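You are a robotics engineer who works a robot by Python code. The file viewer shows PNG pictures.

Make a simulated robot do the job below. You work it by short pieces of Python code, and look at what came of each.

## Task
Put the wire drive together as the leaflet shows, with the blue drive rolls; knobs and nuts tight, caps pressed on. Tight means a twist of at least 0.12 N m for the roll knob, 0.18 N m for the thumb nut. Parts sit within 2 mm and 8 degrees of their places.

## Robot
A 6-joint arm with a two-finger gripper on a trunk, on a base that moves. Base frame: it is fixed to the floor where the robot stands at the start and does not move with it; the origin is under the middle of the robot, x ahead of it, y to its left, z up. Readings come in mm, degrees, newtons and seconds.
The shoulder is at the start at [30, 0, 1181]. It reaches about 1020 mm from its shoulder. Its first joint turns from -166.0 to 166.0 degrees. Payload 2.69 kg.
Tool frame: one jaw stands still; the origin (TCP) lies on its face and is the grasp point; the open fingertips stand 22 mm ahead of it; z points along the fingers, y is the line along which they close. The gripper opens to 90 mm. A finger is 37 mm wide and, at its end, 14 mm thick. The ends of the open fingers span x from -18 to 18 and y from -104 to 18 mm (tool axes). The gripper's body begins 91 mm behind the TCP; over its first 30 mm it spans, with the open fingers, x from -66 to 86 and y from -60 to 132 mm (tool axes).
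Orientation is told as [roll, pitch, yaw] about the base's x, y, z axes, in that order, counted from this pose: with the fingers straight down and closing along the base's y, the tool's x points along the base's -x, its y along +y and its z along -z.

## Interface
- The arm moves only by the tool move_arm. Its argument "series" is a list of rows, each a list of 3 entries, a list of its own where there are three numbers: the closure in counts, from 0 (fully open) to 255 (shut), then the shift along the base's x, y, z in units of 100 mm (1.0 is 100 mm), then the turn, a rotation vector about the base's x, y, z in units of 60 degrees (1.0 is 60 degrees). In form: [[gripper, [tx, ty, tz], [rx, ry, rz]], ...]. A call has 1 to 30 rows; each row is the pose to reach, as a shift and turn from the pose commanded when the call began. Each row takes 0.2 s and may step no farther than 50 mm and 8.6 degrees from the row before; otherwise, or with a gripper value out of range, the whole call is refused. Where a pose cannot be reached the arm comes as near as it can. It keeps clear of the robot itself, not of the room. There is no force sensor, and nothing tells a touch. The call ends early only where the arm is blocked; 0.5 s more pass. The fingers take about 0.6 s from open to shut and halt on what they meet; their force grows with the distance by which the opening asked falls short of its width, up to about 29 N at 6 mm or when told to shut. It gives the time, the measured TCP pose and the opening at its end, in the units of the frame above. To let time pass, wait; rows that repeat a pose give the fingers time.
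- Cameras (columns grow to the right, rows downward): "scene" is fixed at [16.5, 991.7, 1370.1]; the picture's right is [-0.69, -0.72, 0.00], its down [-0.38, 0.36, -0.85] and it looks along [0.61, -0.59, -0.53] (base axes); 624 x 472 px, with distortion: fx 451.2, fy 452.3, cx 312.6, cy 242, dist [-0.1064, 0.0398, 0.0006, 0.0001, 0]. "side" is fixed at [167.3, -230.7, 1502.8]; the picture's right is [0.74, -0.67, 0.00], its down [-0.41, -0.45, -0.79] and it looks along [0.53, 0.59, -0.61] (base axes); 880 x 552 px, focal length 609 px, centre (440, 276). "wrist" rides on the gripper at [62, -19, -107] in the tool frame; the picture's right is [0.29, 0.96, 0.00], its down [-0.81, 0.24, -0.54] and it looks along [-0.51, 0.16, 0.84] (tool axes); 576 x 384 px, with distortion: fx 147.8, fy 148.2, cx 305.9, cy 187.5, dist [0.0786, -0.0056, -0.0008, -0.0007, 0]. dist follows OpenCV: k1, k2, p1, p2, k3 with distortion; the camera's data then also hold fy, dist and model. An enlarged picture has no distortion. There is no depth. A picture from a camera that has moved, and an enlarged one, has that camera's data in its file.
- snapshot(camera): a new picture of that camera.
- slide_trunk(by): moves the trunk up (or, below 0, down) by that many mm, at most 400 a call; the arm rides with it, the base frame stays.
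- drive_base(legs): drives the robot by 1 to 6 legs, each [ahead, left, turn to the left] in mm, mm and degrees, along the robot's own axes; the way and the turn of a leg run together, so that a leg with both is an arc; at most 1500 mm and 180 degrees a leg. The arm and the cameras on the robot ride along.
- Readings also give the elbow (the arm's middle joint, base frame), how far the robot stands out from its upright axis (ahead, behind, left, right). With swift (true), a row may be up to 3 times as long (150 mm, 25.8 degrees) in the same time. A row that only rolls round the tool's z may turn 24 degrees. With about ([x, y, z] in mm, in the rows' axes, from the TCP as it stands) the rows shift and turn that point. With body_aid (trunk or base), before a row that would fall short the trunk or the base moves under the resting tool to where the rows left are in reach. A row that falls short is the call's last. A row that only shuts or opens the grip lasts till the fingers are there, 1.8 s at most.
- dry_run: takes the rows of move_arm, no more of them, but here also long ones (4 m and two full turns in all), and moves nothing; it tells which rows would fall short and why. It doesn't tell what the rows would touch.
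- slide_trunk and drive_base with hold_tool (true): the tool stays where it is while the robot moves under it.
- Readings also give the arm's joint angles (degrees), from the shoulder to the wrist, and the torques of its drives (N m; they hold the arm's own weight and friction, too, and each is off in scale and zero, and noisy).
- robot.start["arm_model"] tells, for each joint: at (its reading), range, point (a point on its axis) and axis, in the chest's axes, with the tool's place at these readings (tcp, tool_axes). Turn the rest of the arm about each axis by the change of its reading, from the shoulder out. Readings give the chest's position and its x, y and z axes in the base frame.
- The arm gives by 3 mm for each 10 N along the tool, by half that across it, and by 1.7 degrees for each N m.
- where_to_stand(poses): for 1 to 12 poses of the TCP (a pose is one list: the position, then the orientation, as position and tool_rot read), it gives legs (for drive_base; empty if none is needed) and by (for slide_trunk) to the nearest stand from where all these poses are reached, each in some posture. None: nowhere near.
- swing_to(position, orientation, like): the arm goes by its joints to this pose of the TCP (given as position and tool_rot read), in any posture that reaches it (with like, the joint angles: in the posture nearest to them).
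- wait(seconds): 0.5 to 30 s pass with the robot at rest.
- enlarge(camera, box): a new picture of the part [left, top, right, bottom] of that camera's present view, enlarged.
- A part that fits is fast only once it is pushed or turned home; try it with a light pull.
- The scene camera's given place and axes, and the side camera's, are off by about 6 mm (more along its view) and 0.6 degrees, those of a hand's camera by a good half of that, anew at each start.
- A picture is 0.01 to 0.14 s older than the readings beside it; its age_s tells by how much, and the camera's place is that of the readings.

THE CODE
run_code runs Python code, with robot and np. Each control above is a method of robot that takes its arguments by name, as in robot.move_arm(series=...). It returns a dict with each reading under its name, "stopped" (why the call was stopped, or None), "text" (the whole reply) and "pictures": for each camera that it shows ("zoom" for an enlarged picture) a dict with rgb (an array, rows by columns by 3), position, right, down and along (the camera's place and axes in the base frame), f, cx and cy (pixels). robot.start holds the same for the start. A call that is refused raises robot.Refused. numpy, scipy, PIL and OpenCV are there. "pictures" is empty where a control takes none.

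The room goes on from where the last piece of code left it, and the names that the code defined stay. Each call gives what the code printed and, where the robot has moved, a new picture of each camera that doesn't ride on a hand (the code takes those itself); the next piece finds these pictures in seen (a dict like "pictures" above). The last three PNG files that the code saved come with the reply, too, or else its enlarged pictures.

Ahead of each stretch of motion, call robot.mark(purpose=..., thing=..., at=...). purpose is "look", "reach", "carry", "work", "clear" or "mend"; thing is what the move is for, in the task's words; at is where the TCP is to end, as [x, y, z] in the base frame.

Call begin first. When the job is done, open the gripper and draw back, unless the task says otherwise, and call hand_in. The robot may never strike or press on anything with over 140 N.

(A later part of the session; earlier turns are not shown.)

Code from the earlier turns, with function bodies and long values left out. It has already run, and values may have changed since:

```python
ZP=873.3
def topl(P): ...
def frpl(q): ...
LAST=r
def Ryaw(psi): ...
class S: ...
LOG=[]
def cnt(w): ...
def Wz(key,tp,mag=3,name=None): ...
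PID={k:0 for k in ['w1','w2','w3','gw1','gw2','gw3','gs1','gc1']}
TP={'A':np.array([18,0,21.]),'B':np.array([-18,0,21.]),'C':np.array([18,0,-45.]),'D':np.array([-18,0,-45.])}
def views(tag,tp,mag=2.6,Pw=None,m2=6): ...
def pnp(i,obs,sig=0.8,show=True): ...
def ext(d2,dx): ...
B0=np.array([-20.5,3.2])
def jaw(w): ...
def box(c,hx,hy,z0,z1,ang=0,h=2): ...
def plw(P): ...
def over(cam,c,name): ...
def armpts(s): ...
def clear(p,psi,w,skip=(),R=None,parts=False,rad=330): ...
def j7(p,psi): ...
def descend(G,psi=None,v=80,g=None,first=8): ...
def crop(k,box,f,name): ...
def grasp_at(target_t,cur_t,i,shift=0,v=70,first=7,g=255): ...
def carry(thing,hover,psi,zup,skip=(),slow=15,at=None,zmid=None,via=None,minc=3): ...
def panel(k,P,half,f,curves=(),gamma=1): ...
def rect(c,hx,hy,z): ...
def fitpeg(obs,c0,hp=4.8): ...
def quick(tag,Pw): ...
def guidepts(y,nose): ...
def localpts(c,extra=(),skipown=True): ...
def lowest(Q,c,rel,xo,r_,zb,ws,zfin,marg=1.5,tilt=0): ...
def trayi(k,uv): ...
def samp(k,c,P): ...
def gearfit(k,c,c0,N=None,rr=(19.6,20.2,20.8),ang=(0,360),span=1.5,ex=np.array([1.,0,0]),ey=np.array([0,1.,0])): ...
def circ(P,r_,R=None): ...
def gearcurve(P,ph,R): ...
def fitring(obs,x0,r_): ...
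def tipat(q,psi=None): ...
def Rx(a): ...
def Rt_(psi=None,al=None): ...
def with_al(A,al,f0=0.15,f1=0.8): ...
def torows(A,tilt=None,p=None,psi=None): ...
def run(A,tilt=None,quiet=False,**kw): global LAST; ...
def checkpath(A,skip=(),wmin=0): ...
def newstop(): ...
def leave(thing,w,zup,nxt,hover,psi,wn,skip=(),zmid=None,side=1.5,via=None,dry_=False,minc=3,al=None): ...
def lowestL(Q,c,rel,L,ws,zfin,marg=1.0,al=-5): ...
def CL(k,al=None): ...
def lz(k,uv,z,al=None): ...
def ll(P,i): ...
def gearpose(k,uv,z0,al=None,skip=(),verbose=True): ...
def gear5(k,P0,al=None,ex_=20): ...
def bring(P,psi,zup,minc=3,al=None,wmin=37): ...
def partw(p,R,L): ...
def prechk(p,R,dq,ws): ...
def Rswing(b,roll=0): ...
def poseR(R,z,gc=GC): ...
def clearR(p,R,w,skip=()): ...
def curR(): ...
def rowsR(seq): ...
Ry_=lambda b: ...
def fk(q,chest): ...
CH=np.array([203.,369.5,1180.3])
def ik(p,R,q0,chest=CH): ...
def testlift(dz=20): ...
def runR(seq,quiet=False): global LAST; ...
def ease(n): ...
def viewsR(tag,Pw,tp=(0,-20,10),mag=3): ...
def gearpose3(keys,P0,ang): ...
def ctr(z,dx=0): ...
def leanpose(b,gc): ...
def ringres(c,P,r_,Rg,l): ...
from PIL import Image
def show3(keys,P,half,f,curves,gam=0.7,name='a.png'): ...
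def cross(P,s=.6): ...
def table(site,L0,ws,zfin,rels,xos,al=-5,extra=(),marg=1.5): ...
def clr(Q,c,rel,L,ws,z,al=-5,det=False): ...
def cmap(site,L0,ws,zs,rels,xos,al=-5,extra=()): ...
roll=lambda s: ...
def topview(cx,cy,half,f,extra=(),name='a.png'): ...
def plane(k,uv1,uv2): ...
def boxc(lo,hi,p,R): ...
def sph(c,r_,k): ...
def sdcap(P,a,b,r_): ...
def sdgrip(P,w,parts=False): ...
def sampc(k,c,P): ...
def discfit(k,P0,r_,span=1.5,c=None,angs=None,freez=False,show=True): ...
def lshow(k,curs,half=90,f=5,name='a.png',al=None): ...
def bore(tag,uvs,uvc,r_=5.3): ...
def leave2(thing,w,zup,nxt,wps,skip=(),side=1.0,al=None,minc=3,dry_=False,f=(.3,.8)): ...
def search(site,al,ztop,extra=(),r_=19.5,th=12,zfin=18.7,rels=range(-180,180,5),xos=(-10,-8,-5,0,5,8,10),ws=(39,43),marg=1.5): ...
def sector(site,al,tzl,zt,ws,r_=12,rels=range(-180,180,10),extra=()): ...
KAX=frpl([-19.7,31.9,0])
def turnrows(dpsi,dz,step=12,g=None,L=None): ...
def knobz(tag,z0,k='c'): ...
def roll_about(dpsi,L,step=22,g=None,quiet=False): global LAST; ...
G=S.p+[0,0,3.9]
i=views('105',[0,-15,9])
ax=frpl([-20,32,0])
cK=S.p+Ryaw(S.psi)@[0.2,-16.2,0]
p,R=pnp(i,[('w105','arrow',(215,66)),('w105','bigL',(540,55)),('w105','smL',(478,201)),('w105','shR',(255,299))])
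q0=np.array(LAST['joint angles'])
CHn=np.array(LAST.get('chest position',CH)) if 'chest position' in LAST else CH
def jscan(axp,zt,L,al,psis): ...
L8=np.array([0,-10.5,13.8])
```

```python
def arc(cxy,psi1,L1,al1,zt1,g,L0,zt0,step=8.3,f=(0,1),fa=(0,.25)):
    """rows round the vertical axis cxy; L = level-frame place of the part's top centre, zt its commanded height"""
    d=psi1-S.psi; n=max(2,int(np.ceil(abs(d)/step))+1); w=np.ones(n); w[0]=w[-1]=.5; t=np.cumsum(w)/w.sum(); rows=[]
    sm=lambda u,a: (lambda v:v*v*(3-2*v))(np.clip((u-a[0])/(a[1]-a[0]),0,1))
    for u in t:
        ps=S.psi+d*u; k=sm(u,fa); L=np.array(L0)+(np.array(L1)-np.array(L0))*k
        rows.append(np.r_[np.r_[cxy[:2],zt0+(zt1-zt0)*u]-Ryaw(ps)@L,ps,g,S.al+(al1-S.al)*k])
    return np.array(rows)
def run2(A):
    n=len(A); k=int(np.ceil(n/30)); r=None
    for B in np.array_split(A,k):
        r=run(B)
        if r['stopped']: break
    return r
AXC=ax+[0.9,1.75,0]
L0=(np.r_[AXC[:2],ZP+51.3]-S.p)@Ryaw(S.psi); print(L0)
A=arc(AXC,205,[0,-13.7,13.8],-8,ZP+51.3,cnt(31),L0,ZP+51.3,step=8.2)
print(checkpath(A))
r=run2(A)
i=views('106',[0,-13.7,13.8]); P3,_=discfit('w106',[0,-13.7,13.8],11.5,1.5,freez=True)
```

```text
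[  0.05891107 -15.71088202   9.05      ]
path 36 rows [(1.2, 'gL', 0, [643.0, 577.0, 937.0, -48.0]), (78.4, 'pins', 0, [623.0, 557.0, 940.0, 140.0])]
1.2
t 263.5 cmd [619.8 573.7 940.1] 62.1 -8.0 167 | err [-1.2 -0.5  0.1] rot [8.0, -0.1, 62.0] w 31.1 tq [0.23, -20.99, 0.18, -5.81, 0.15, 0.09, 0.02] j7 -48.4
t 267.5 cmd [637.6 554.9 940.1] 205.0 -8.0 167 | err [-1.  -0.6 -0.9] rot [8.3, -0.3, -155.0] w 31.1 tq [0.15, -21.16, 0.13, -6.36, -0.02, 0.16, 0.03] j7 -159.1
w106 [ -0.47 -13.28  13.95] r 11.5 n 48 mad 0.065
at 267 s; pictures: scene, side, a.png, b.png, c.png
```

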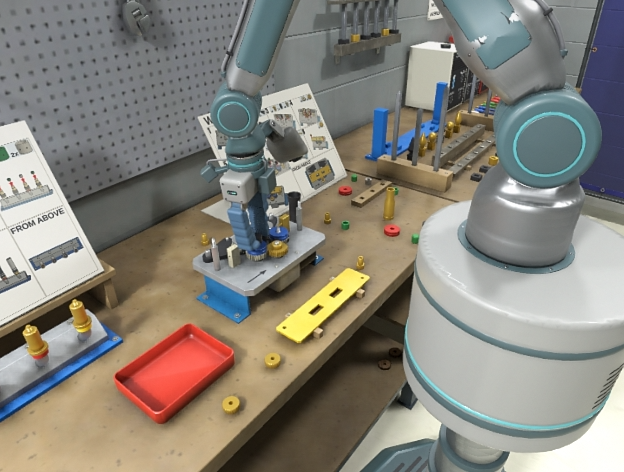

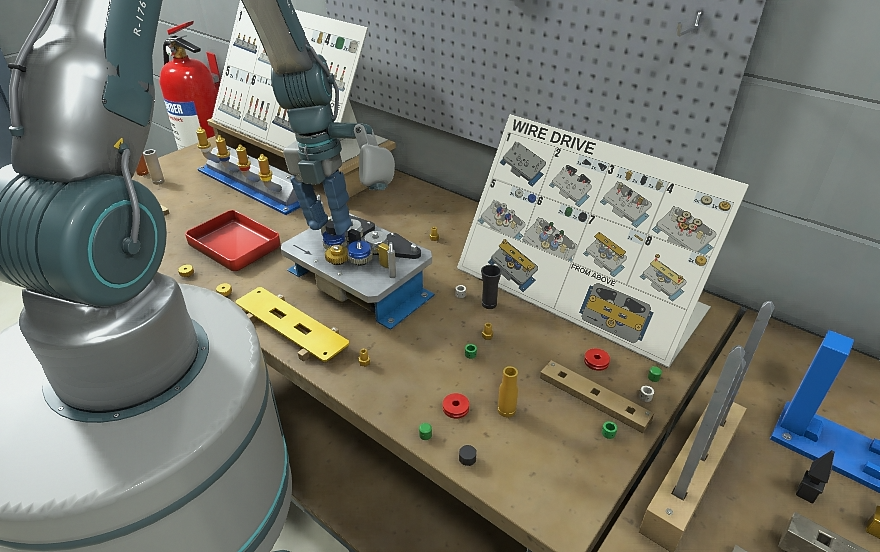

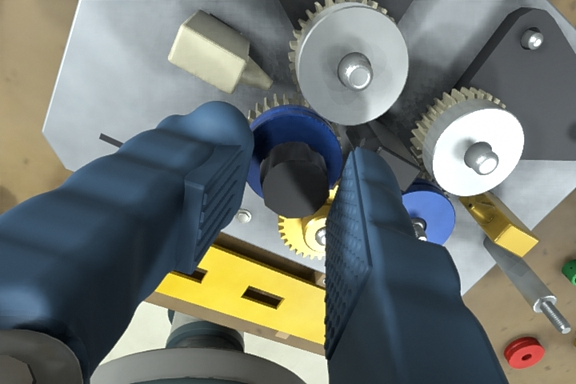

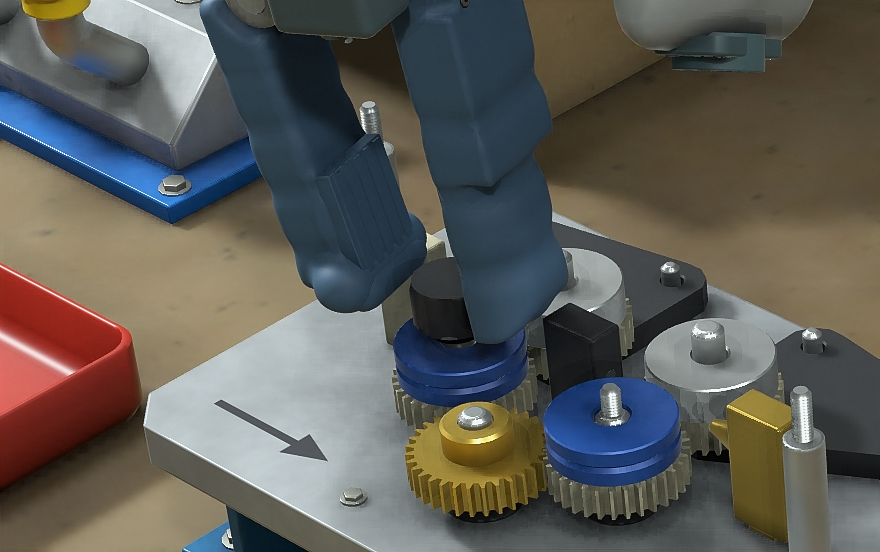

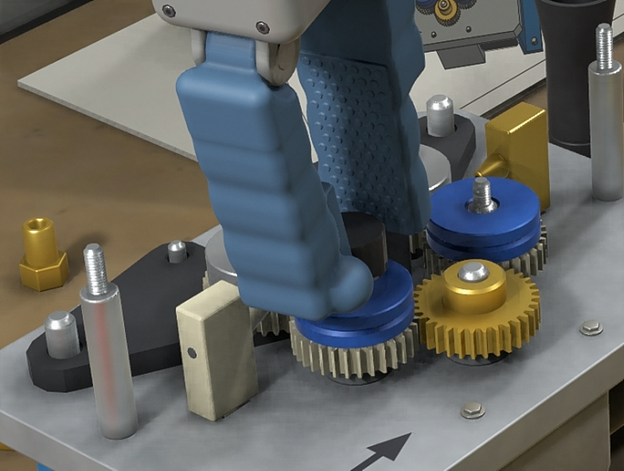

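```python
Lc=np.array([0,-10.7,13.0])
def regrip(zt):
    G=np.r_[AXC[:2],ZP+zt]-Ryaw(S.psi)@Lc
    return run([np.r_[G,S.psi,S.g],np.r_[G,S.psi,255]])
r=regrip(51.3); w0=r['width']
assert 22<w0<24.5
A=arc(AXC,43,Lc,-8,ZP+50.85,255,Lc,ZP+51.3,step=8.2); r=run2(A)
i=views('107',Lc); P3,_=discfit('w107',Lc,11.5,1.5,freez=True); knobz('107',51.3,'s')
```

```text
t 268.1 cmd [636.4 557.6 939.3] 205.0 -8.0 255 | err [-1.   0.9 -0.8] rot [8.4, -0.1, -155.1] w 22.6 tq [-0.03, -21.95, 0.06, -6.18, -0.37, 0.3, 0.0] j7 -158.3
t 272.7 cmd [624.6 575.1 938.9] 43.0 -8.0 255 | err [-0.6 -3.5  0.3] rot [8.3, 0.2, 43.1] w 22.3 tq [-1.65, -22.4, 0.1, -6.45, 0.69, 0.38, 0.04] j7 -33.6
w107 [ -0.7  -10.3   12.49] r 11.5 n 48 mad 0.092
s107 top z 51.3 side off 0.45 r 11.47
at 273 s; pictures: scene, side, a.png, b.png, c.png
```

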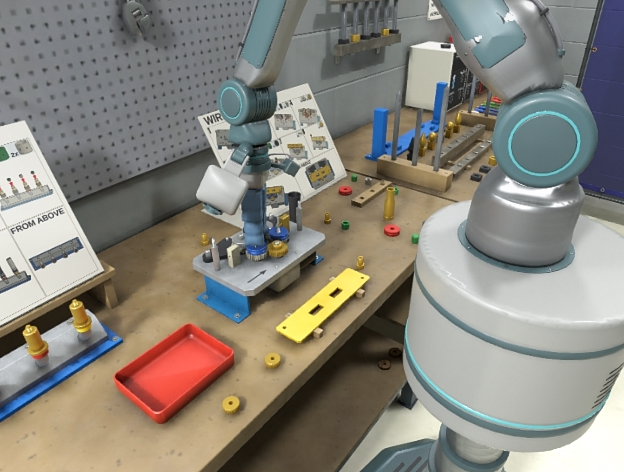

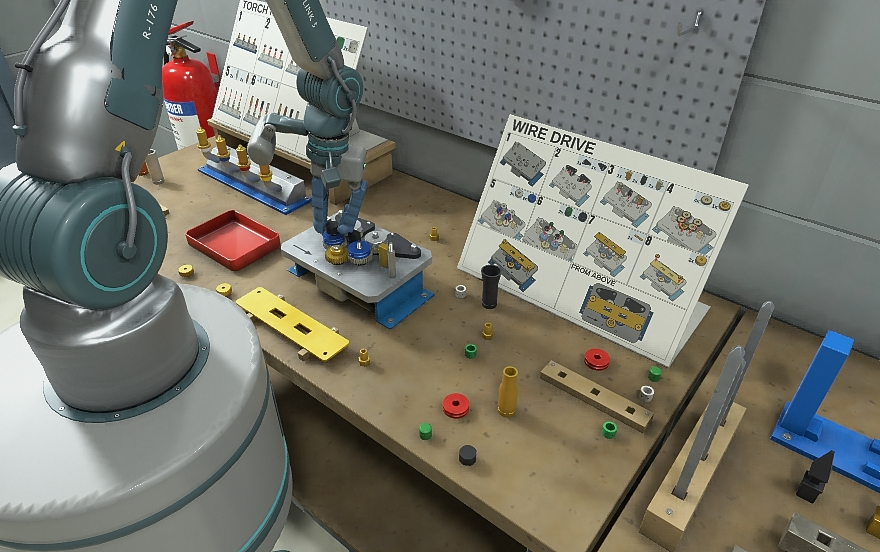

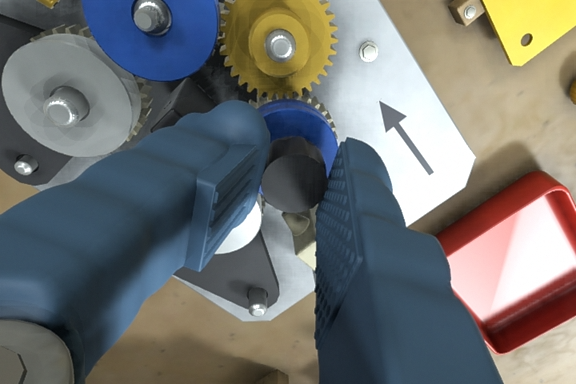

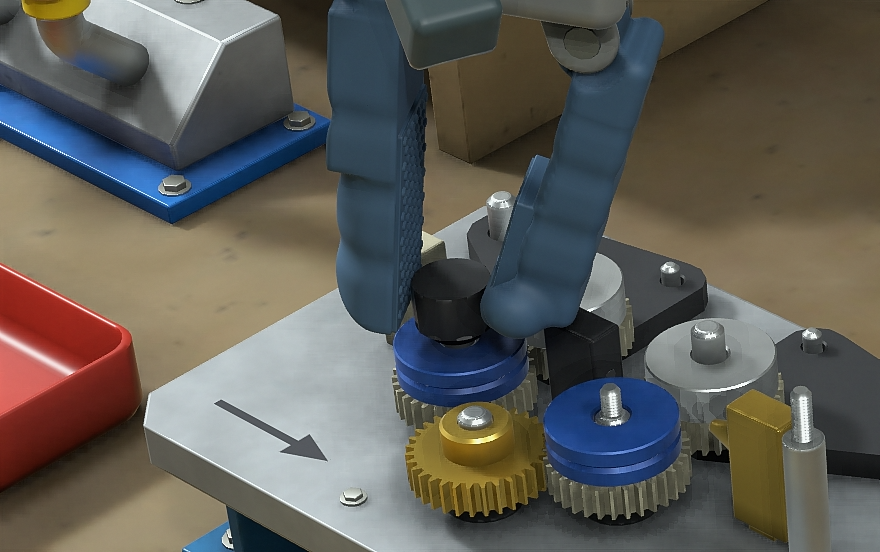

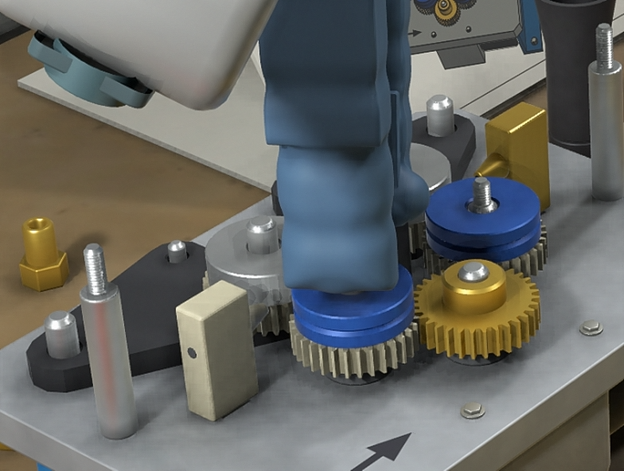

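```python
Lc=np.array([0,-10.4,13.0])
A=arc(AXC,-118,Lc,-8,ZP+50.4,255,[0,-10.7,13.0],ZP+50.85,step=8.2); r=run2(A)
i=views('108',Lc); P3,_=discfit('w108',Lc,11.5,1.5,freez=True); knobz('108',50.9,'s'); knobz('108',50.9,'c')
```

```text
t 277.3 cmd [641.  562.4 938.4] -118.0 -8.0 255 | err [ 0.3 -0.1  0.4] rot [8.1, 0.0, -118.1] w 22.3 tq [0.03, -20.14, 0.05, -5.85, -0.17, 0.26, 0.01] j7 166.5
w108 [ -0.31 -10.41  11.83] r 11.5 n 48 mad 0.09
s108 top z 50.78 side off 0.46 r 11.49
c108 top z 50.87 side off -0.24 r 11.12
at 277 s; pictures: scene, side, a.png, b.png, c.png
```

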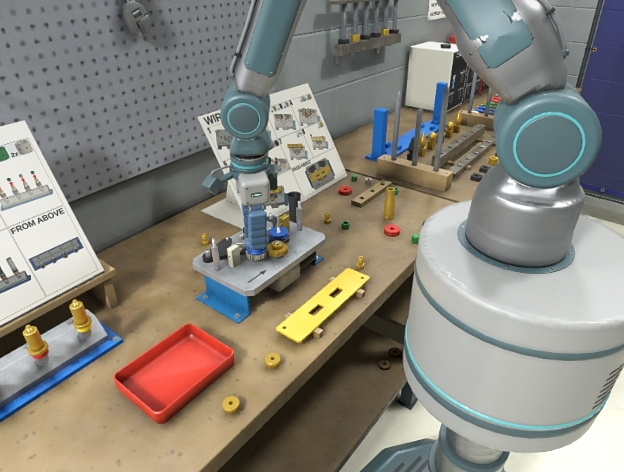

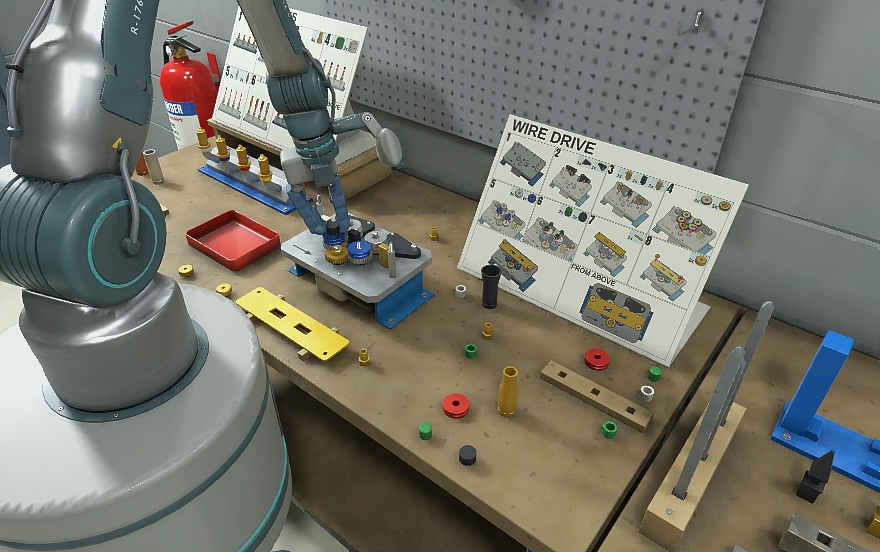

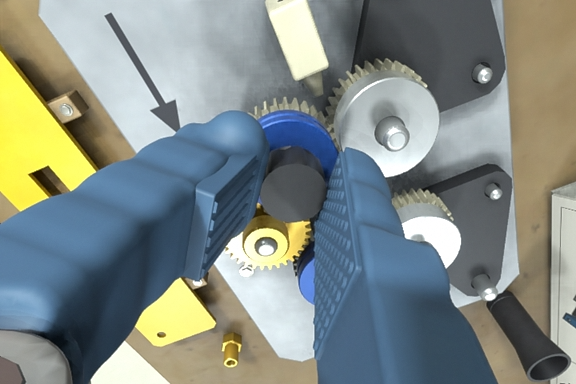

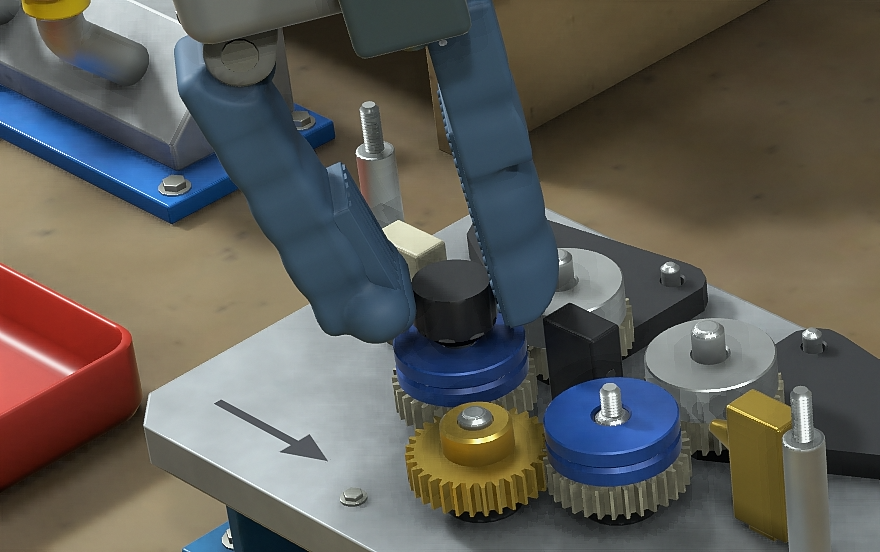

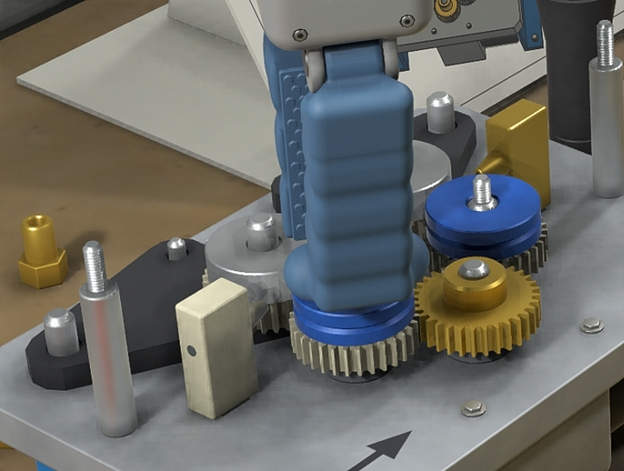

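```python
NT=[108]
def tag(): NT[0]+=1; return str(NT[0])
def back(zt,psi1,lift=1.5,wo=31,yo=-13.6):
    """open and circle back; zt = commanded height of the part's top"""
    L0=(np.r_[AXC[:2],ZP+zt]-S.p)@Ryaw(S.psi); Lo=np.array([0,yo,Lc[2]+lift]); g=cnt(wo)
    G=np.r_[AXC[:2],ZP+zt]-Ryaw(S.psi)@Lo
    sp,sg=S.p.copy(),S.g; S.p=G; A=arc(AXC,psi1,Lo,S.al,ZP+zt,g,Lo,ZP+zt,step=8.3); S.p=sp
    A=np.vstack([np.r_[S.p,S.psi,g,S.al],np.r_[G,S.psi,g,S.al],A])
    return run2(A)
def stroke(psi1,zt0,pitch=1.0):
    zt1=zt0-abs(psi1-S.psi)/360*pitch
    return run2(arc(AXC,psi1,Lc,S.al,ZP+zt1,255,Lc,ZP+zt0,step=8.3)),zt1
zt=50.4
Lc=np.array([0,-10.5,13.4])
r=back(zt,208)
t=tag(); i=newstop(); Wz('w'+t,[0,-13.6,15],2.6); PID['w'+t]=i; P3,_=discfit('w'+t,[0,-13.6,14.9],11.5,1.5,freez=True)
assert abs(P3[2]-14.9)<1.3 and abs(P3[1]+13.6)<1.3
r=regrip(zt); assert 21.8<r['width']<24.5
r,zt=stroke(45,zt)
if r['joint torques'][6]<0.15: r,zt=stroke(-118,zt)
t=tag(); i=views(t,Lc); P3,_=discfit('w'+t,Lc,11.5,1.5,freez=True); knobz(t,zt+.4,'s')
```

```text
t 282.3 cmd [622.9 577.5 940.3] 40.9 -8.0 167 | err [-0.1 -2.4 -0.6] rot [8.2, -0.1, 41.1] w 31.2 tq [0.16, -21.03, 0.12, -6.53, 0.13, 0.18, 0.02] j7 -31.9
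t 286.9 cmd [638.2 555.3 940.3] 208.0 -8.0 167 | err [-1.  -0.2 -0.2] rot [8.3, -0.4, -152.1] w 31.2 tq [-0.01, -21.83, 0.22, -6.06, 0.0, 0.01, 0.06] j7 -162.0
w109 [ -0.78 -14.47  14.74] r 11.5 n 48 mad 0.08
t 287.5 cmd [636.8 558.  938.8] 208.0 -8.0 255 | err [-1.3 -0.9 -0.5] rot [8.1, 0.0, -152.1] w 22.2 tq [0.62, -20.94, 0.08, -6.85, -0.47, 0.17, 0.01] j7 -161.0
t 292.2 cmd [624.4 574.7 938.4] 45.0 -8.0 255 | err [-1.3 -2.6 -1.2] rot [8.1, 0.2, 44.7] w 22.2 tq [-3.84, -22.09, 0.13, -5.58, 0.89, 1.04, -0.03] j7 -34.6
t 296.7 cmd [641.1 562.3 937.9] -118.0 -8.0 255 | err [-0.5 -2.2 -0.2] rot [8.2, -0.1, -118.2] w 22.2 tq [1.79, -20.53, 0.09, -6.6, -0.19, 0.18, -0.14] j7 166.3
w110 [ -0.03 -10.34  12.42] r 11.5 n 48 mad 0.081
s110 top z 49.93 side off 0.37 r 11.5
at 297 s; pictures: scene, side, a.png, b.png, c.png
```

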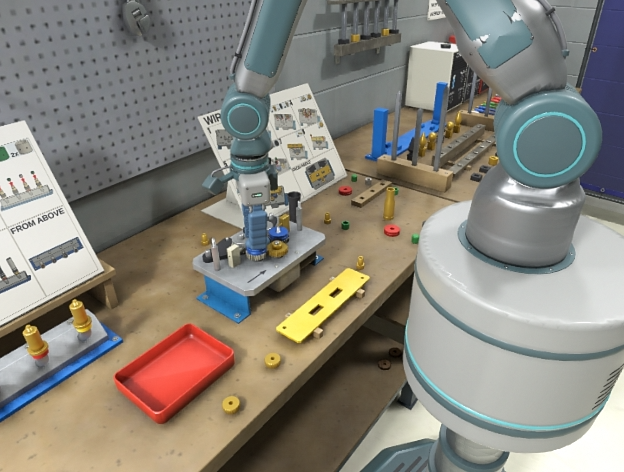

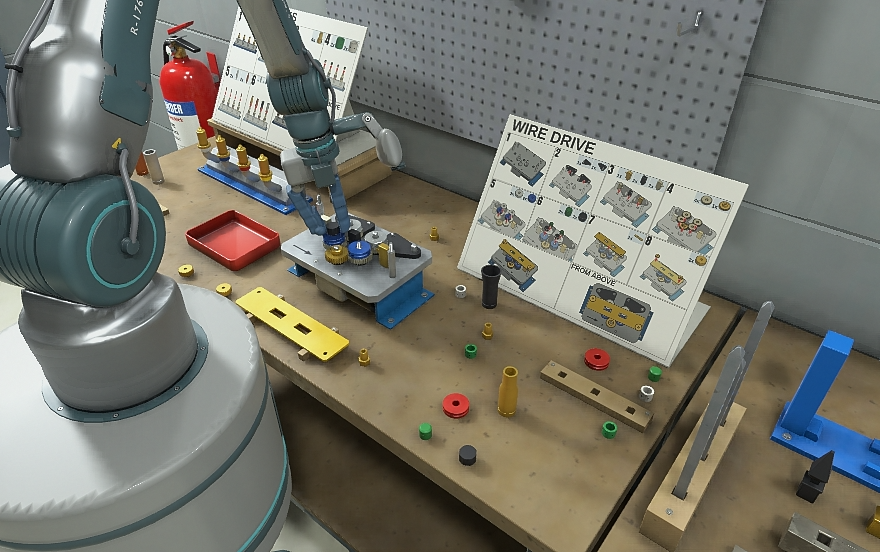

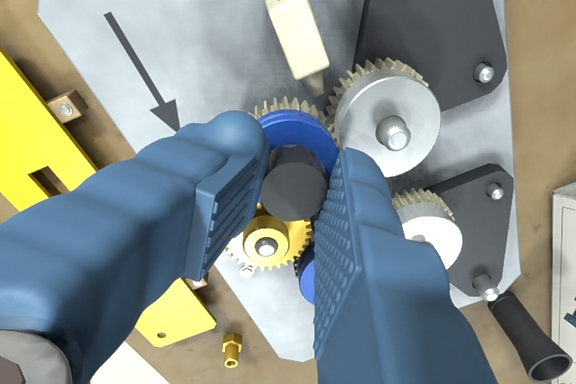

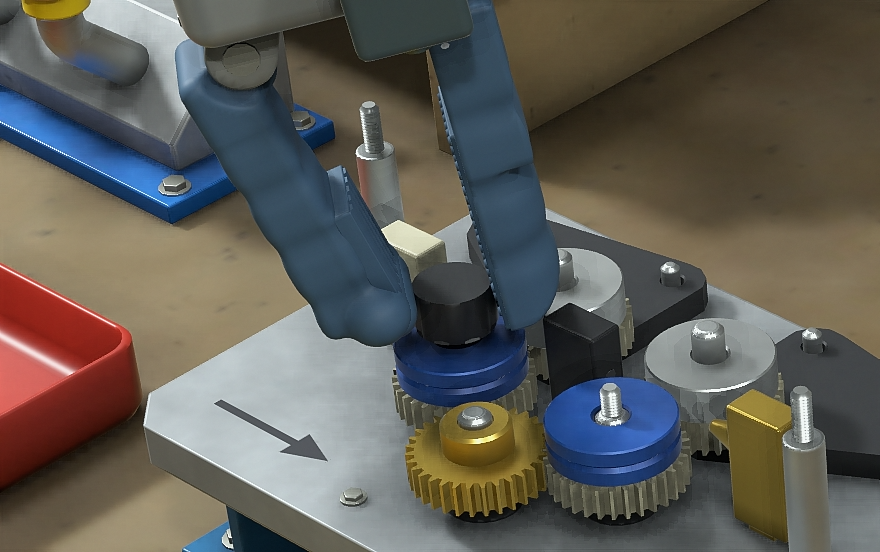

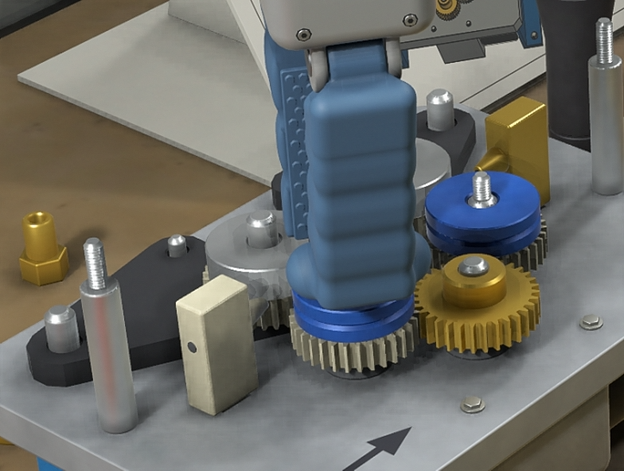

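```python
p,R=pnp(i,[('w110','arrow',(177,134)),('w110','smL',(484,72)),('w110','smR',(496,192)),('w110','pinL',(396,139)),('w110','shM',(266,248)),('w110','scr2',(246,270)),('w110','bigR',(489,293))])
print(topl(p),topl(S.p),ll(frpl([-20,32,49.93]),i))
b=jaw(23.5)(B0); print('bulb bottom',topl(p+R@[0,b[0],b[1]])[2]-10.8,'tip',topl(p+R@[0,0,22])[2])
Pb=p+R@[11.7,b[0],b[1]]
cur=[(sph(Pb,10.8,'s110'),(255,0,0))]+[(cross(p+R@TP[n]),(255,0,255)) for n in 'ABCD']+[(plw(boxc((-5.8,-10,20),(5.8,10,40),np.zeros(3),np.eye(3))),(0,255,0))]
show3(['s110'],Pb+[20,0,0],[170],[3],cur,gam=.6,name='a.png')
```

```text
pose-cmd [-0.6  -2.    0.59] [-4.02 -7.22 -0.14] res [ 2.8  0.1  1.   1.  -0.1  0.2 -2.1 -2.8 -0.7 -0.  -0.7  0.2  1.3  0.6]
[-11.37459437  25.35968412  63.47977127] [-10.46734282  27.23706219  62.89444444] [  0.08420668 -10.94741003  13.49943857]
bulb bottom 41.566486127113265 tip 41.708248189109895
at 297 s; pictures: a.png
```

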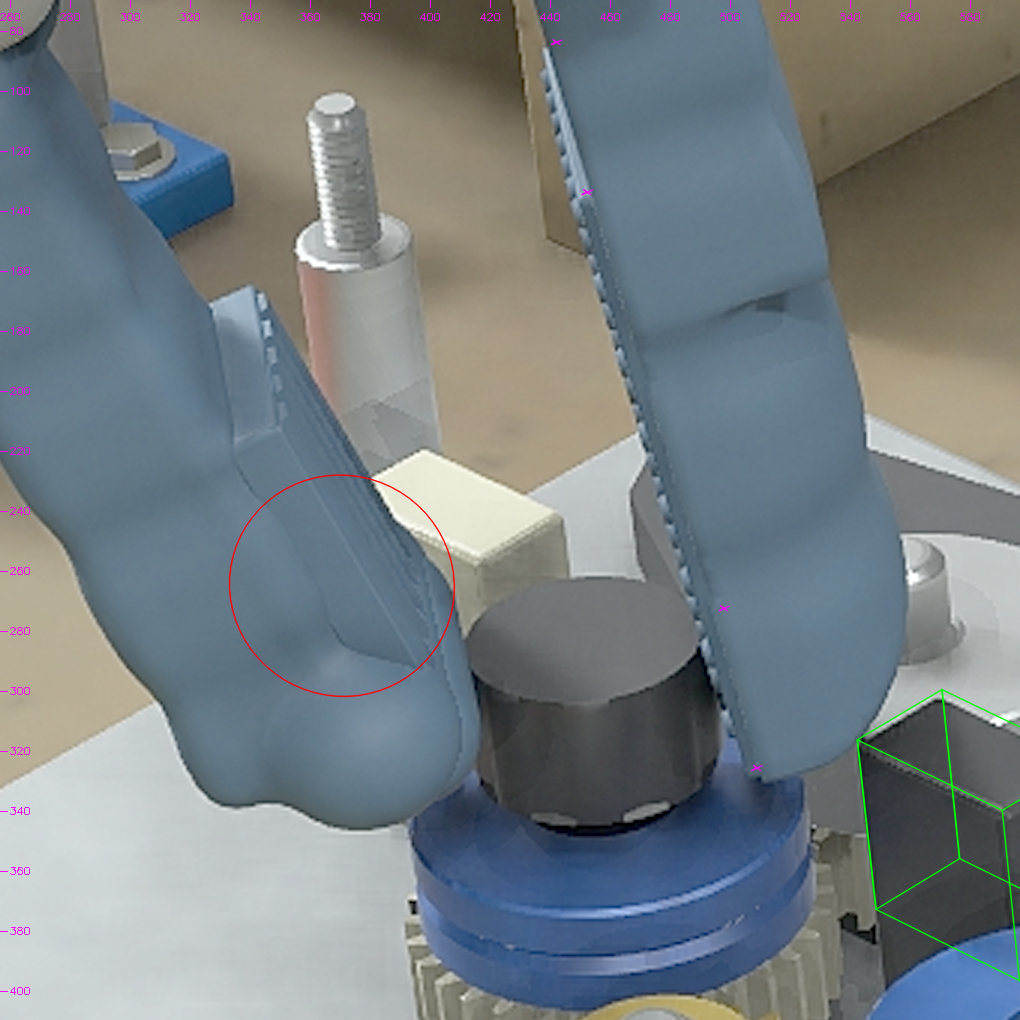

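```python
def cycle(psi0,psis,zt,lift=2.0,tq=0.13,wr=(21.3,24.5),R_=11.5,yo=-13.6,wo=31):
    global AXC,Lc
    r=back(zt,psi0,lift,wo,yo)
    t=tag(); i=newstop(); Wz('w'+t,[0,yo,Lc[2]+lift],2.6,'a.png'); PID['w'+t]=i; L=np.array([0,yo,Lc[2]+lift])
    P3,_=discfit('w'+t,L,R_,1.5,freez=True); P1,_=discfit('w'+t,L,R_,1.5)
    assert abs(P3[2]-L[2])<1.6 and np.abs(P1[:2]-L[:2]).max()<1.6
    Pm=(P1+P3)/2; AXC=S.p+Ryaw(S.psi)@[Pm[0],Pm[1],0]
    r=regrip(zt); assert wr[0]<r['width']<wr[1]
    for ps in psis:
        r,zt=stroke(ps,zt)
        if r['joint torques'][6]>tq: print('torque rises'); break
    return r,zt
Lc=np.array([0,-10.5,14.0])
r,zt=cycle(208,[45,-118],zt)
t=tag(); i=views(t,Lc); P3,_=discfit('w'+t,Lc,11.5,1.5,freez=True); knobz(t,zt+.4,'s')
```

```text
t 301.7 cmd [622.9 577.5 940.5] 40.9 -8.0 167 | err [-1.3 -1.5 -0.3] rot [8.3, 0.0, 41.1] w 31.3 tq [-0.55, -21.23, 0.16, -6.52, 0.23, 0.16, 0.08] j7 -32.2
t 306.3 cmd [638.2 555.3 940.5] 208.0 -8.0 167 | err [ 0.6 -1.7 -0.5] rot [8.2, -0.3, -152.0] w 31.3 tq [-0.58, -21.51, 0.09, -6.27, -0.17, 0.09, 0.02] j7 -162.1
w111 [  0.36 -13.65  15.46] r 11.5 n 48 mad 0.11
w111 [  0.09 -13.54  16.  ] r 11.55 n 48 mad 0.103
t 307.3 cmd [637.  558.1 938.5] 208.0 -8.0 255 | err [-1.  -1.2 -1. ] rot [8.3, -0.3, -152.0] w 22.5 tq [0.36, -21.28, 0.07, -5.45, -0.08, 0.08, -0.06] j7 -161.1
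t 311.9 cmd [624.6 574.8 938.1] 45.0 -8.0 255 | err [-0.5 -2.   0.1] rot [8.1, 0.3, 44.8] w 22.1 tq [-3.93, -22.33, 0.11, -5.83, 0.97, 0.79, -0.08] j7 -34.6
t 316.5 cmd [641.3 562.4 937.6] -118.0 -8.0 255 | err [-1.4 -1.4 -0.3] rot [8.1, 0.0, -118.2] w 0.0 tq [-0.78, -20.24, 0.1, -5.84, -0.03, 0.1, 0.0] j7 166.5
w112 [  4.58 -12.29   6.73] r 11.5 n 48 mad 0.138
s112 top z 49.5 side off -0.81 r 11.73
at 316 s; pictures: scene, side, a.png, b.png, c.png
```

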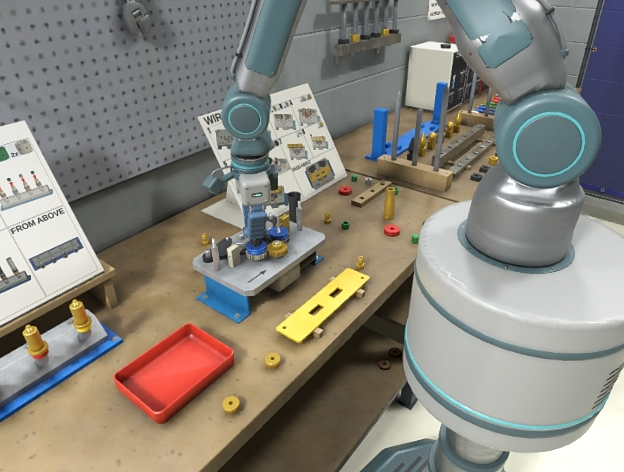

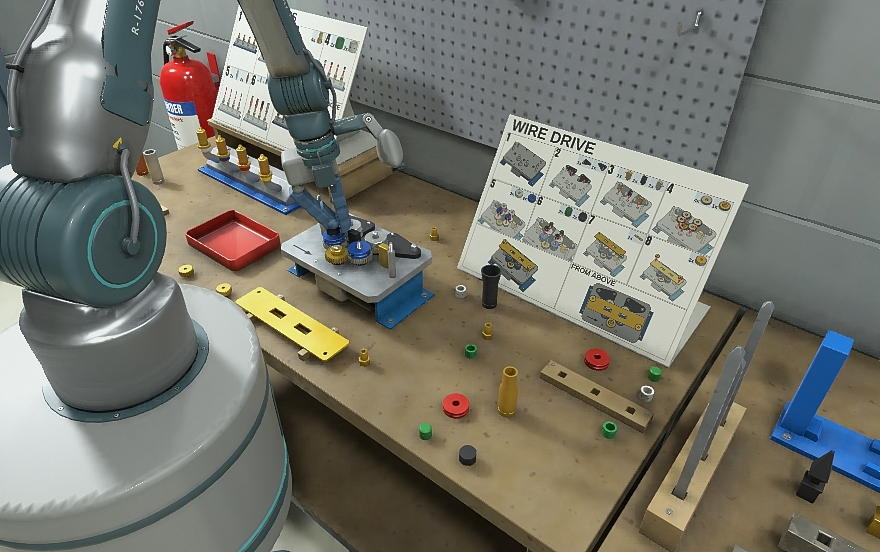

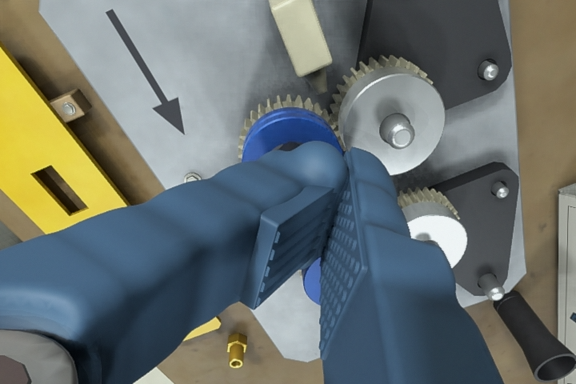

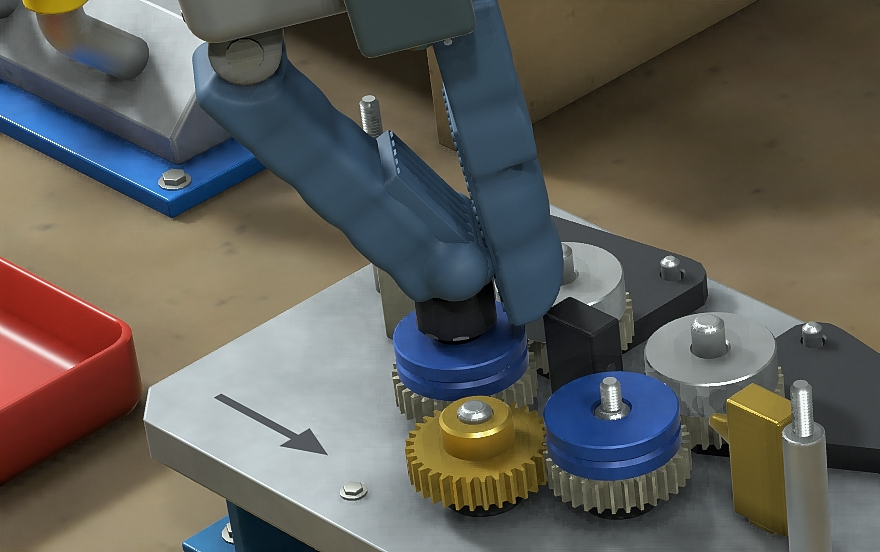

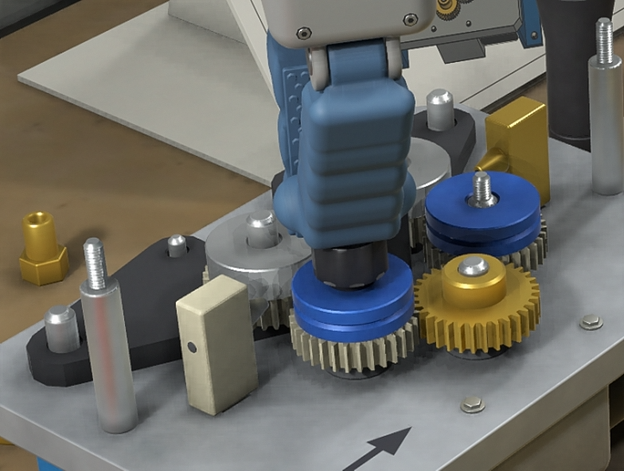

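```python
robot.mark(purpose='mend',thing='roll knob',at=np.round(S.p+[0,0,8]).tolist())
G=S.p+[0,0,8.5]+Ryaw(S.psi)@[0,3,0]
r=run([np.r_[G,S.psi,255],np.r_[G,S.psi,cnt(32)]])
t=tag(); i=views(t,[0,-13.5,22.5]); P3,_=discfit('w'+t,[0,-13.5,22],11.5,1.5,freez=True); knobz(t,49.2,'s')
Pk=np.r_[KAX[:2],ZP+49.2]
cur=[(circ(Pk-[0,0,17.25],8.5),(0,255,0))]
Image.fromarray(np.hstack([panel(k,Pk-[0,0,10],60,4.5,cur,.55) for k in ('s108','s110','s'+t)])).save('c.png')
```

```text
t 317.3 cmd [644.  561.  946.1] -118.0 -8.0 164 | err [-1.3 -1.8 -0.4] rot [8.1, -0.1, -118.2] w 31.8 tq [-0.48, -21.25, 0.2, -6.18, -0.16, -0.13, 0.02] j7 164.7
w113 [  0.73 -14.51  20.7 ] r 11.5 n 48 mad 0.08
s113 top z 49.35 side off 0.48 r 11.5
at 317 s; pictures: scene, side, a.png, b.png, c.png
```

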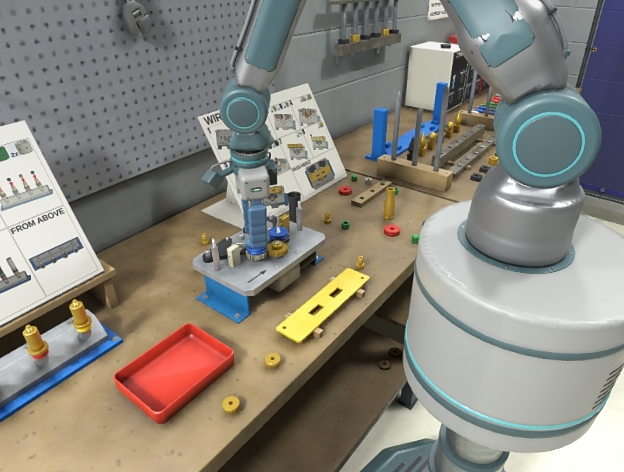

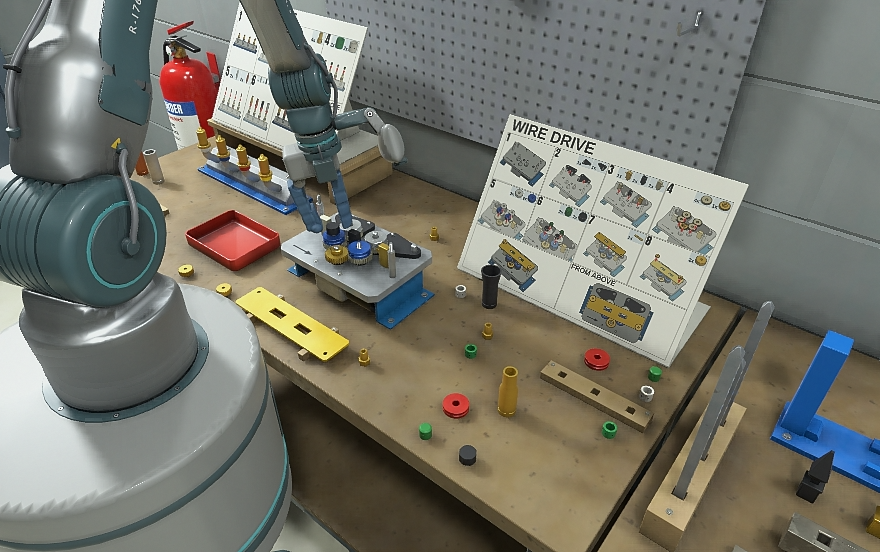

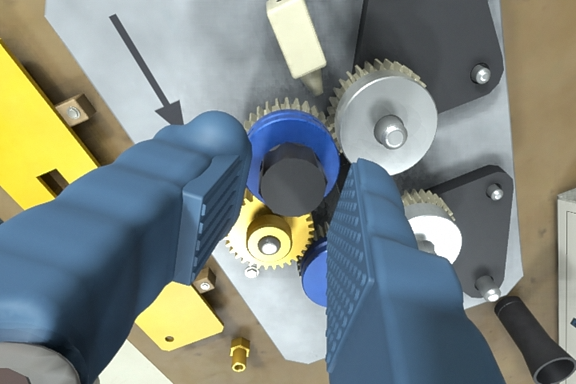

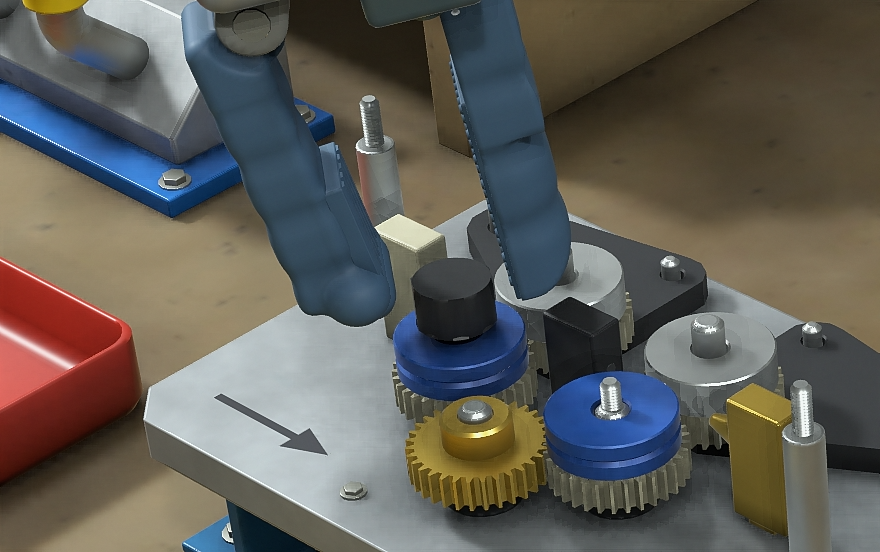

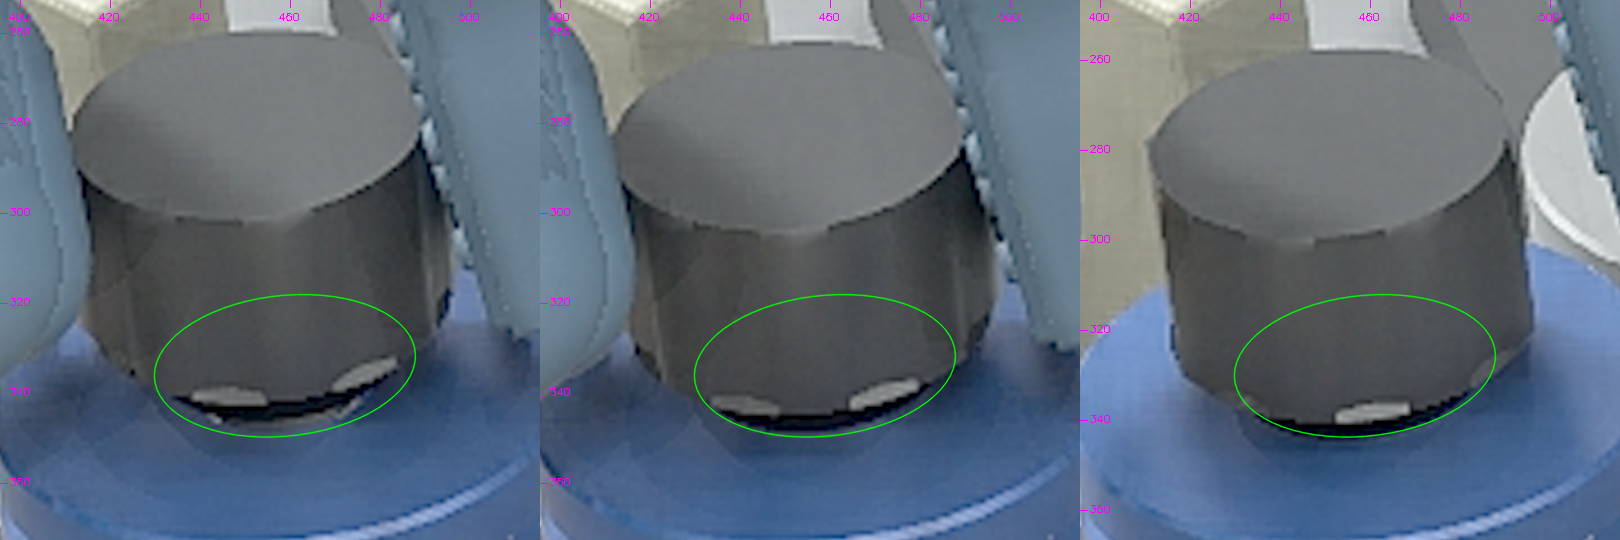

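```python
o=sector('dL',-3,6.2,49.3,[24,31],rels=range(-110,11,5)); print(o)
o=sector('dR',-3,6.2,49.3,[24,31],rels=range(-180,-60,5)); print(o)
```

```text
[(-110, -3.3, 6.2), (-105, -2.2, 6.2), (-100, -0.7, 6.2), (-95, 1.2, 6.2), (-90, 2.8, 6.2), (-85, 2.8, 6.2), (-80, 2.8, 6.2), (-75, 2.8, 6.2), (-70, 2.8, 5.8), (-65, 2.8, 5.3), (-60, 2.2, 5.1), (-55, 2.0, 5.1), (-50, 2.8, 5.3), (-45, 2.8, 5.5), (-40, 2.8, 5.5), (-35, 2.8, 5.5), (-30, 2.8, 5.5), (-25, 2.8, 4.5), (-20, 2.8, 2.6), (-15, 2.8, 0.8), (-10, 2.8, -0.8), (-5, 2.8, -2.6), (0, 2.8, -4.0), (5, 2.8, -4.4), (10, 1.9, -4.5)]
[(-180, 2.8, -4.0), (-175, 2.8, -2.6), (-170, 2.8, -0.8), (-165, 2.8, 0.8), (-160, 2.8, 2.6), (-155, 2.8, 4.5), (-150, 2.8, 5.5), (-145, 2.8, 5.5), (-140, 2.8, 5.5), (-135, 2.8, 5.5), (-130, 2.8, 5.3), (-125, 2.0, 5.1), (-120, 2.2, 5.1), (-115, 2.8, 5.3), (-110, 2.8, 5.8), (-105, 2.8, 6.2), (-100, 2.8, 6.2), (-95, 2.8, 6.2), (-90, 2.8, 6.2), (-85, 1.2, 6.2), (-80, -0.7, 6.2), (-75, -2.2, 6.2), (-70, -3.3, 6.2), (-65, -4.2, 6.2)]
at 317 s; pictures: none, as the robot has not moved
```

```python
robot.mark(purpose='work',thing='roll knob',at=np.round(frpl([-20,44,56])).tolist())
AXC=ax+[0.9,1.7,0]; zt=48.95
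L0=(np.r_[AXC[:2],ZP+zt]-S.p)@Ryaw(S.psi); print(L0)
A=arc(AXC,-15,[0,-15.2,20],-3,ZP+zt,cnt(32),L0,ZP+zt,step=8.3,fa=(0,1))
G=np.r_[AXC[:2],ZP+zt]-Ryaw(-15)@[0,-15.2,6.4]
A=np.vstack([A,[np.r_[A[-1,:3]+(G-A[-1,:3])*u,-15,cnt(32),-3] for u in (.35,.8,1)]])
print(checkpath(A)); r=run2(A)
t=tag(); i=views(t,[0,-15.2,6.4]); P3,_=discfit('w'+t,[0,-15.2,6.6],11.5,1.5,freez=True); P1,_=discfit('w'+t,[0,-15.2,6.6],11.5,1.5)
```

```text
[ -0.23100092 -13.60338614  22.13888889]
path 17 rows [(1.6, 'gL', 0, [636.0, 582.0, 930.0, -15.0]), (99,)]
1.6
t 321.2 cmd [635.8 581.9 930.4] -15.0 -3.0 164 | err [-1.5 -1.3 -0.6] rot [3.1, -0.1, -15.1] w 31.8 tq [-0.69, -21.11, 0.08, -6.48, 0.06, -0.23, 0.04] j7 36.0
w114 [ -1.39 -15.76   6.03] r 11.5 n 48 mad 0.098
w114 [ -0.71 -15.98   6.6 ] r 12.38 n 48 mad 0.19
at 321 s; pictures: scene, side, a.png, b.png, c.png
```

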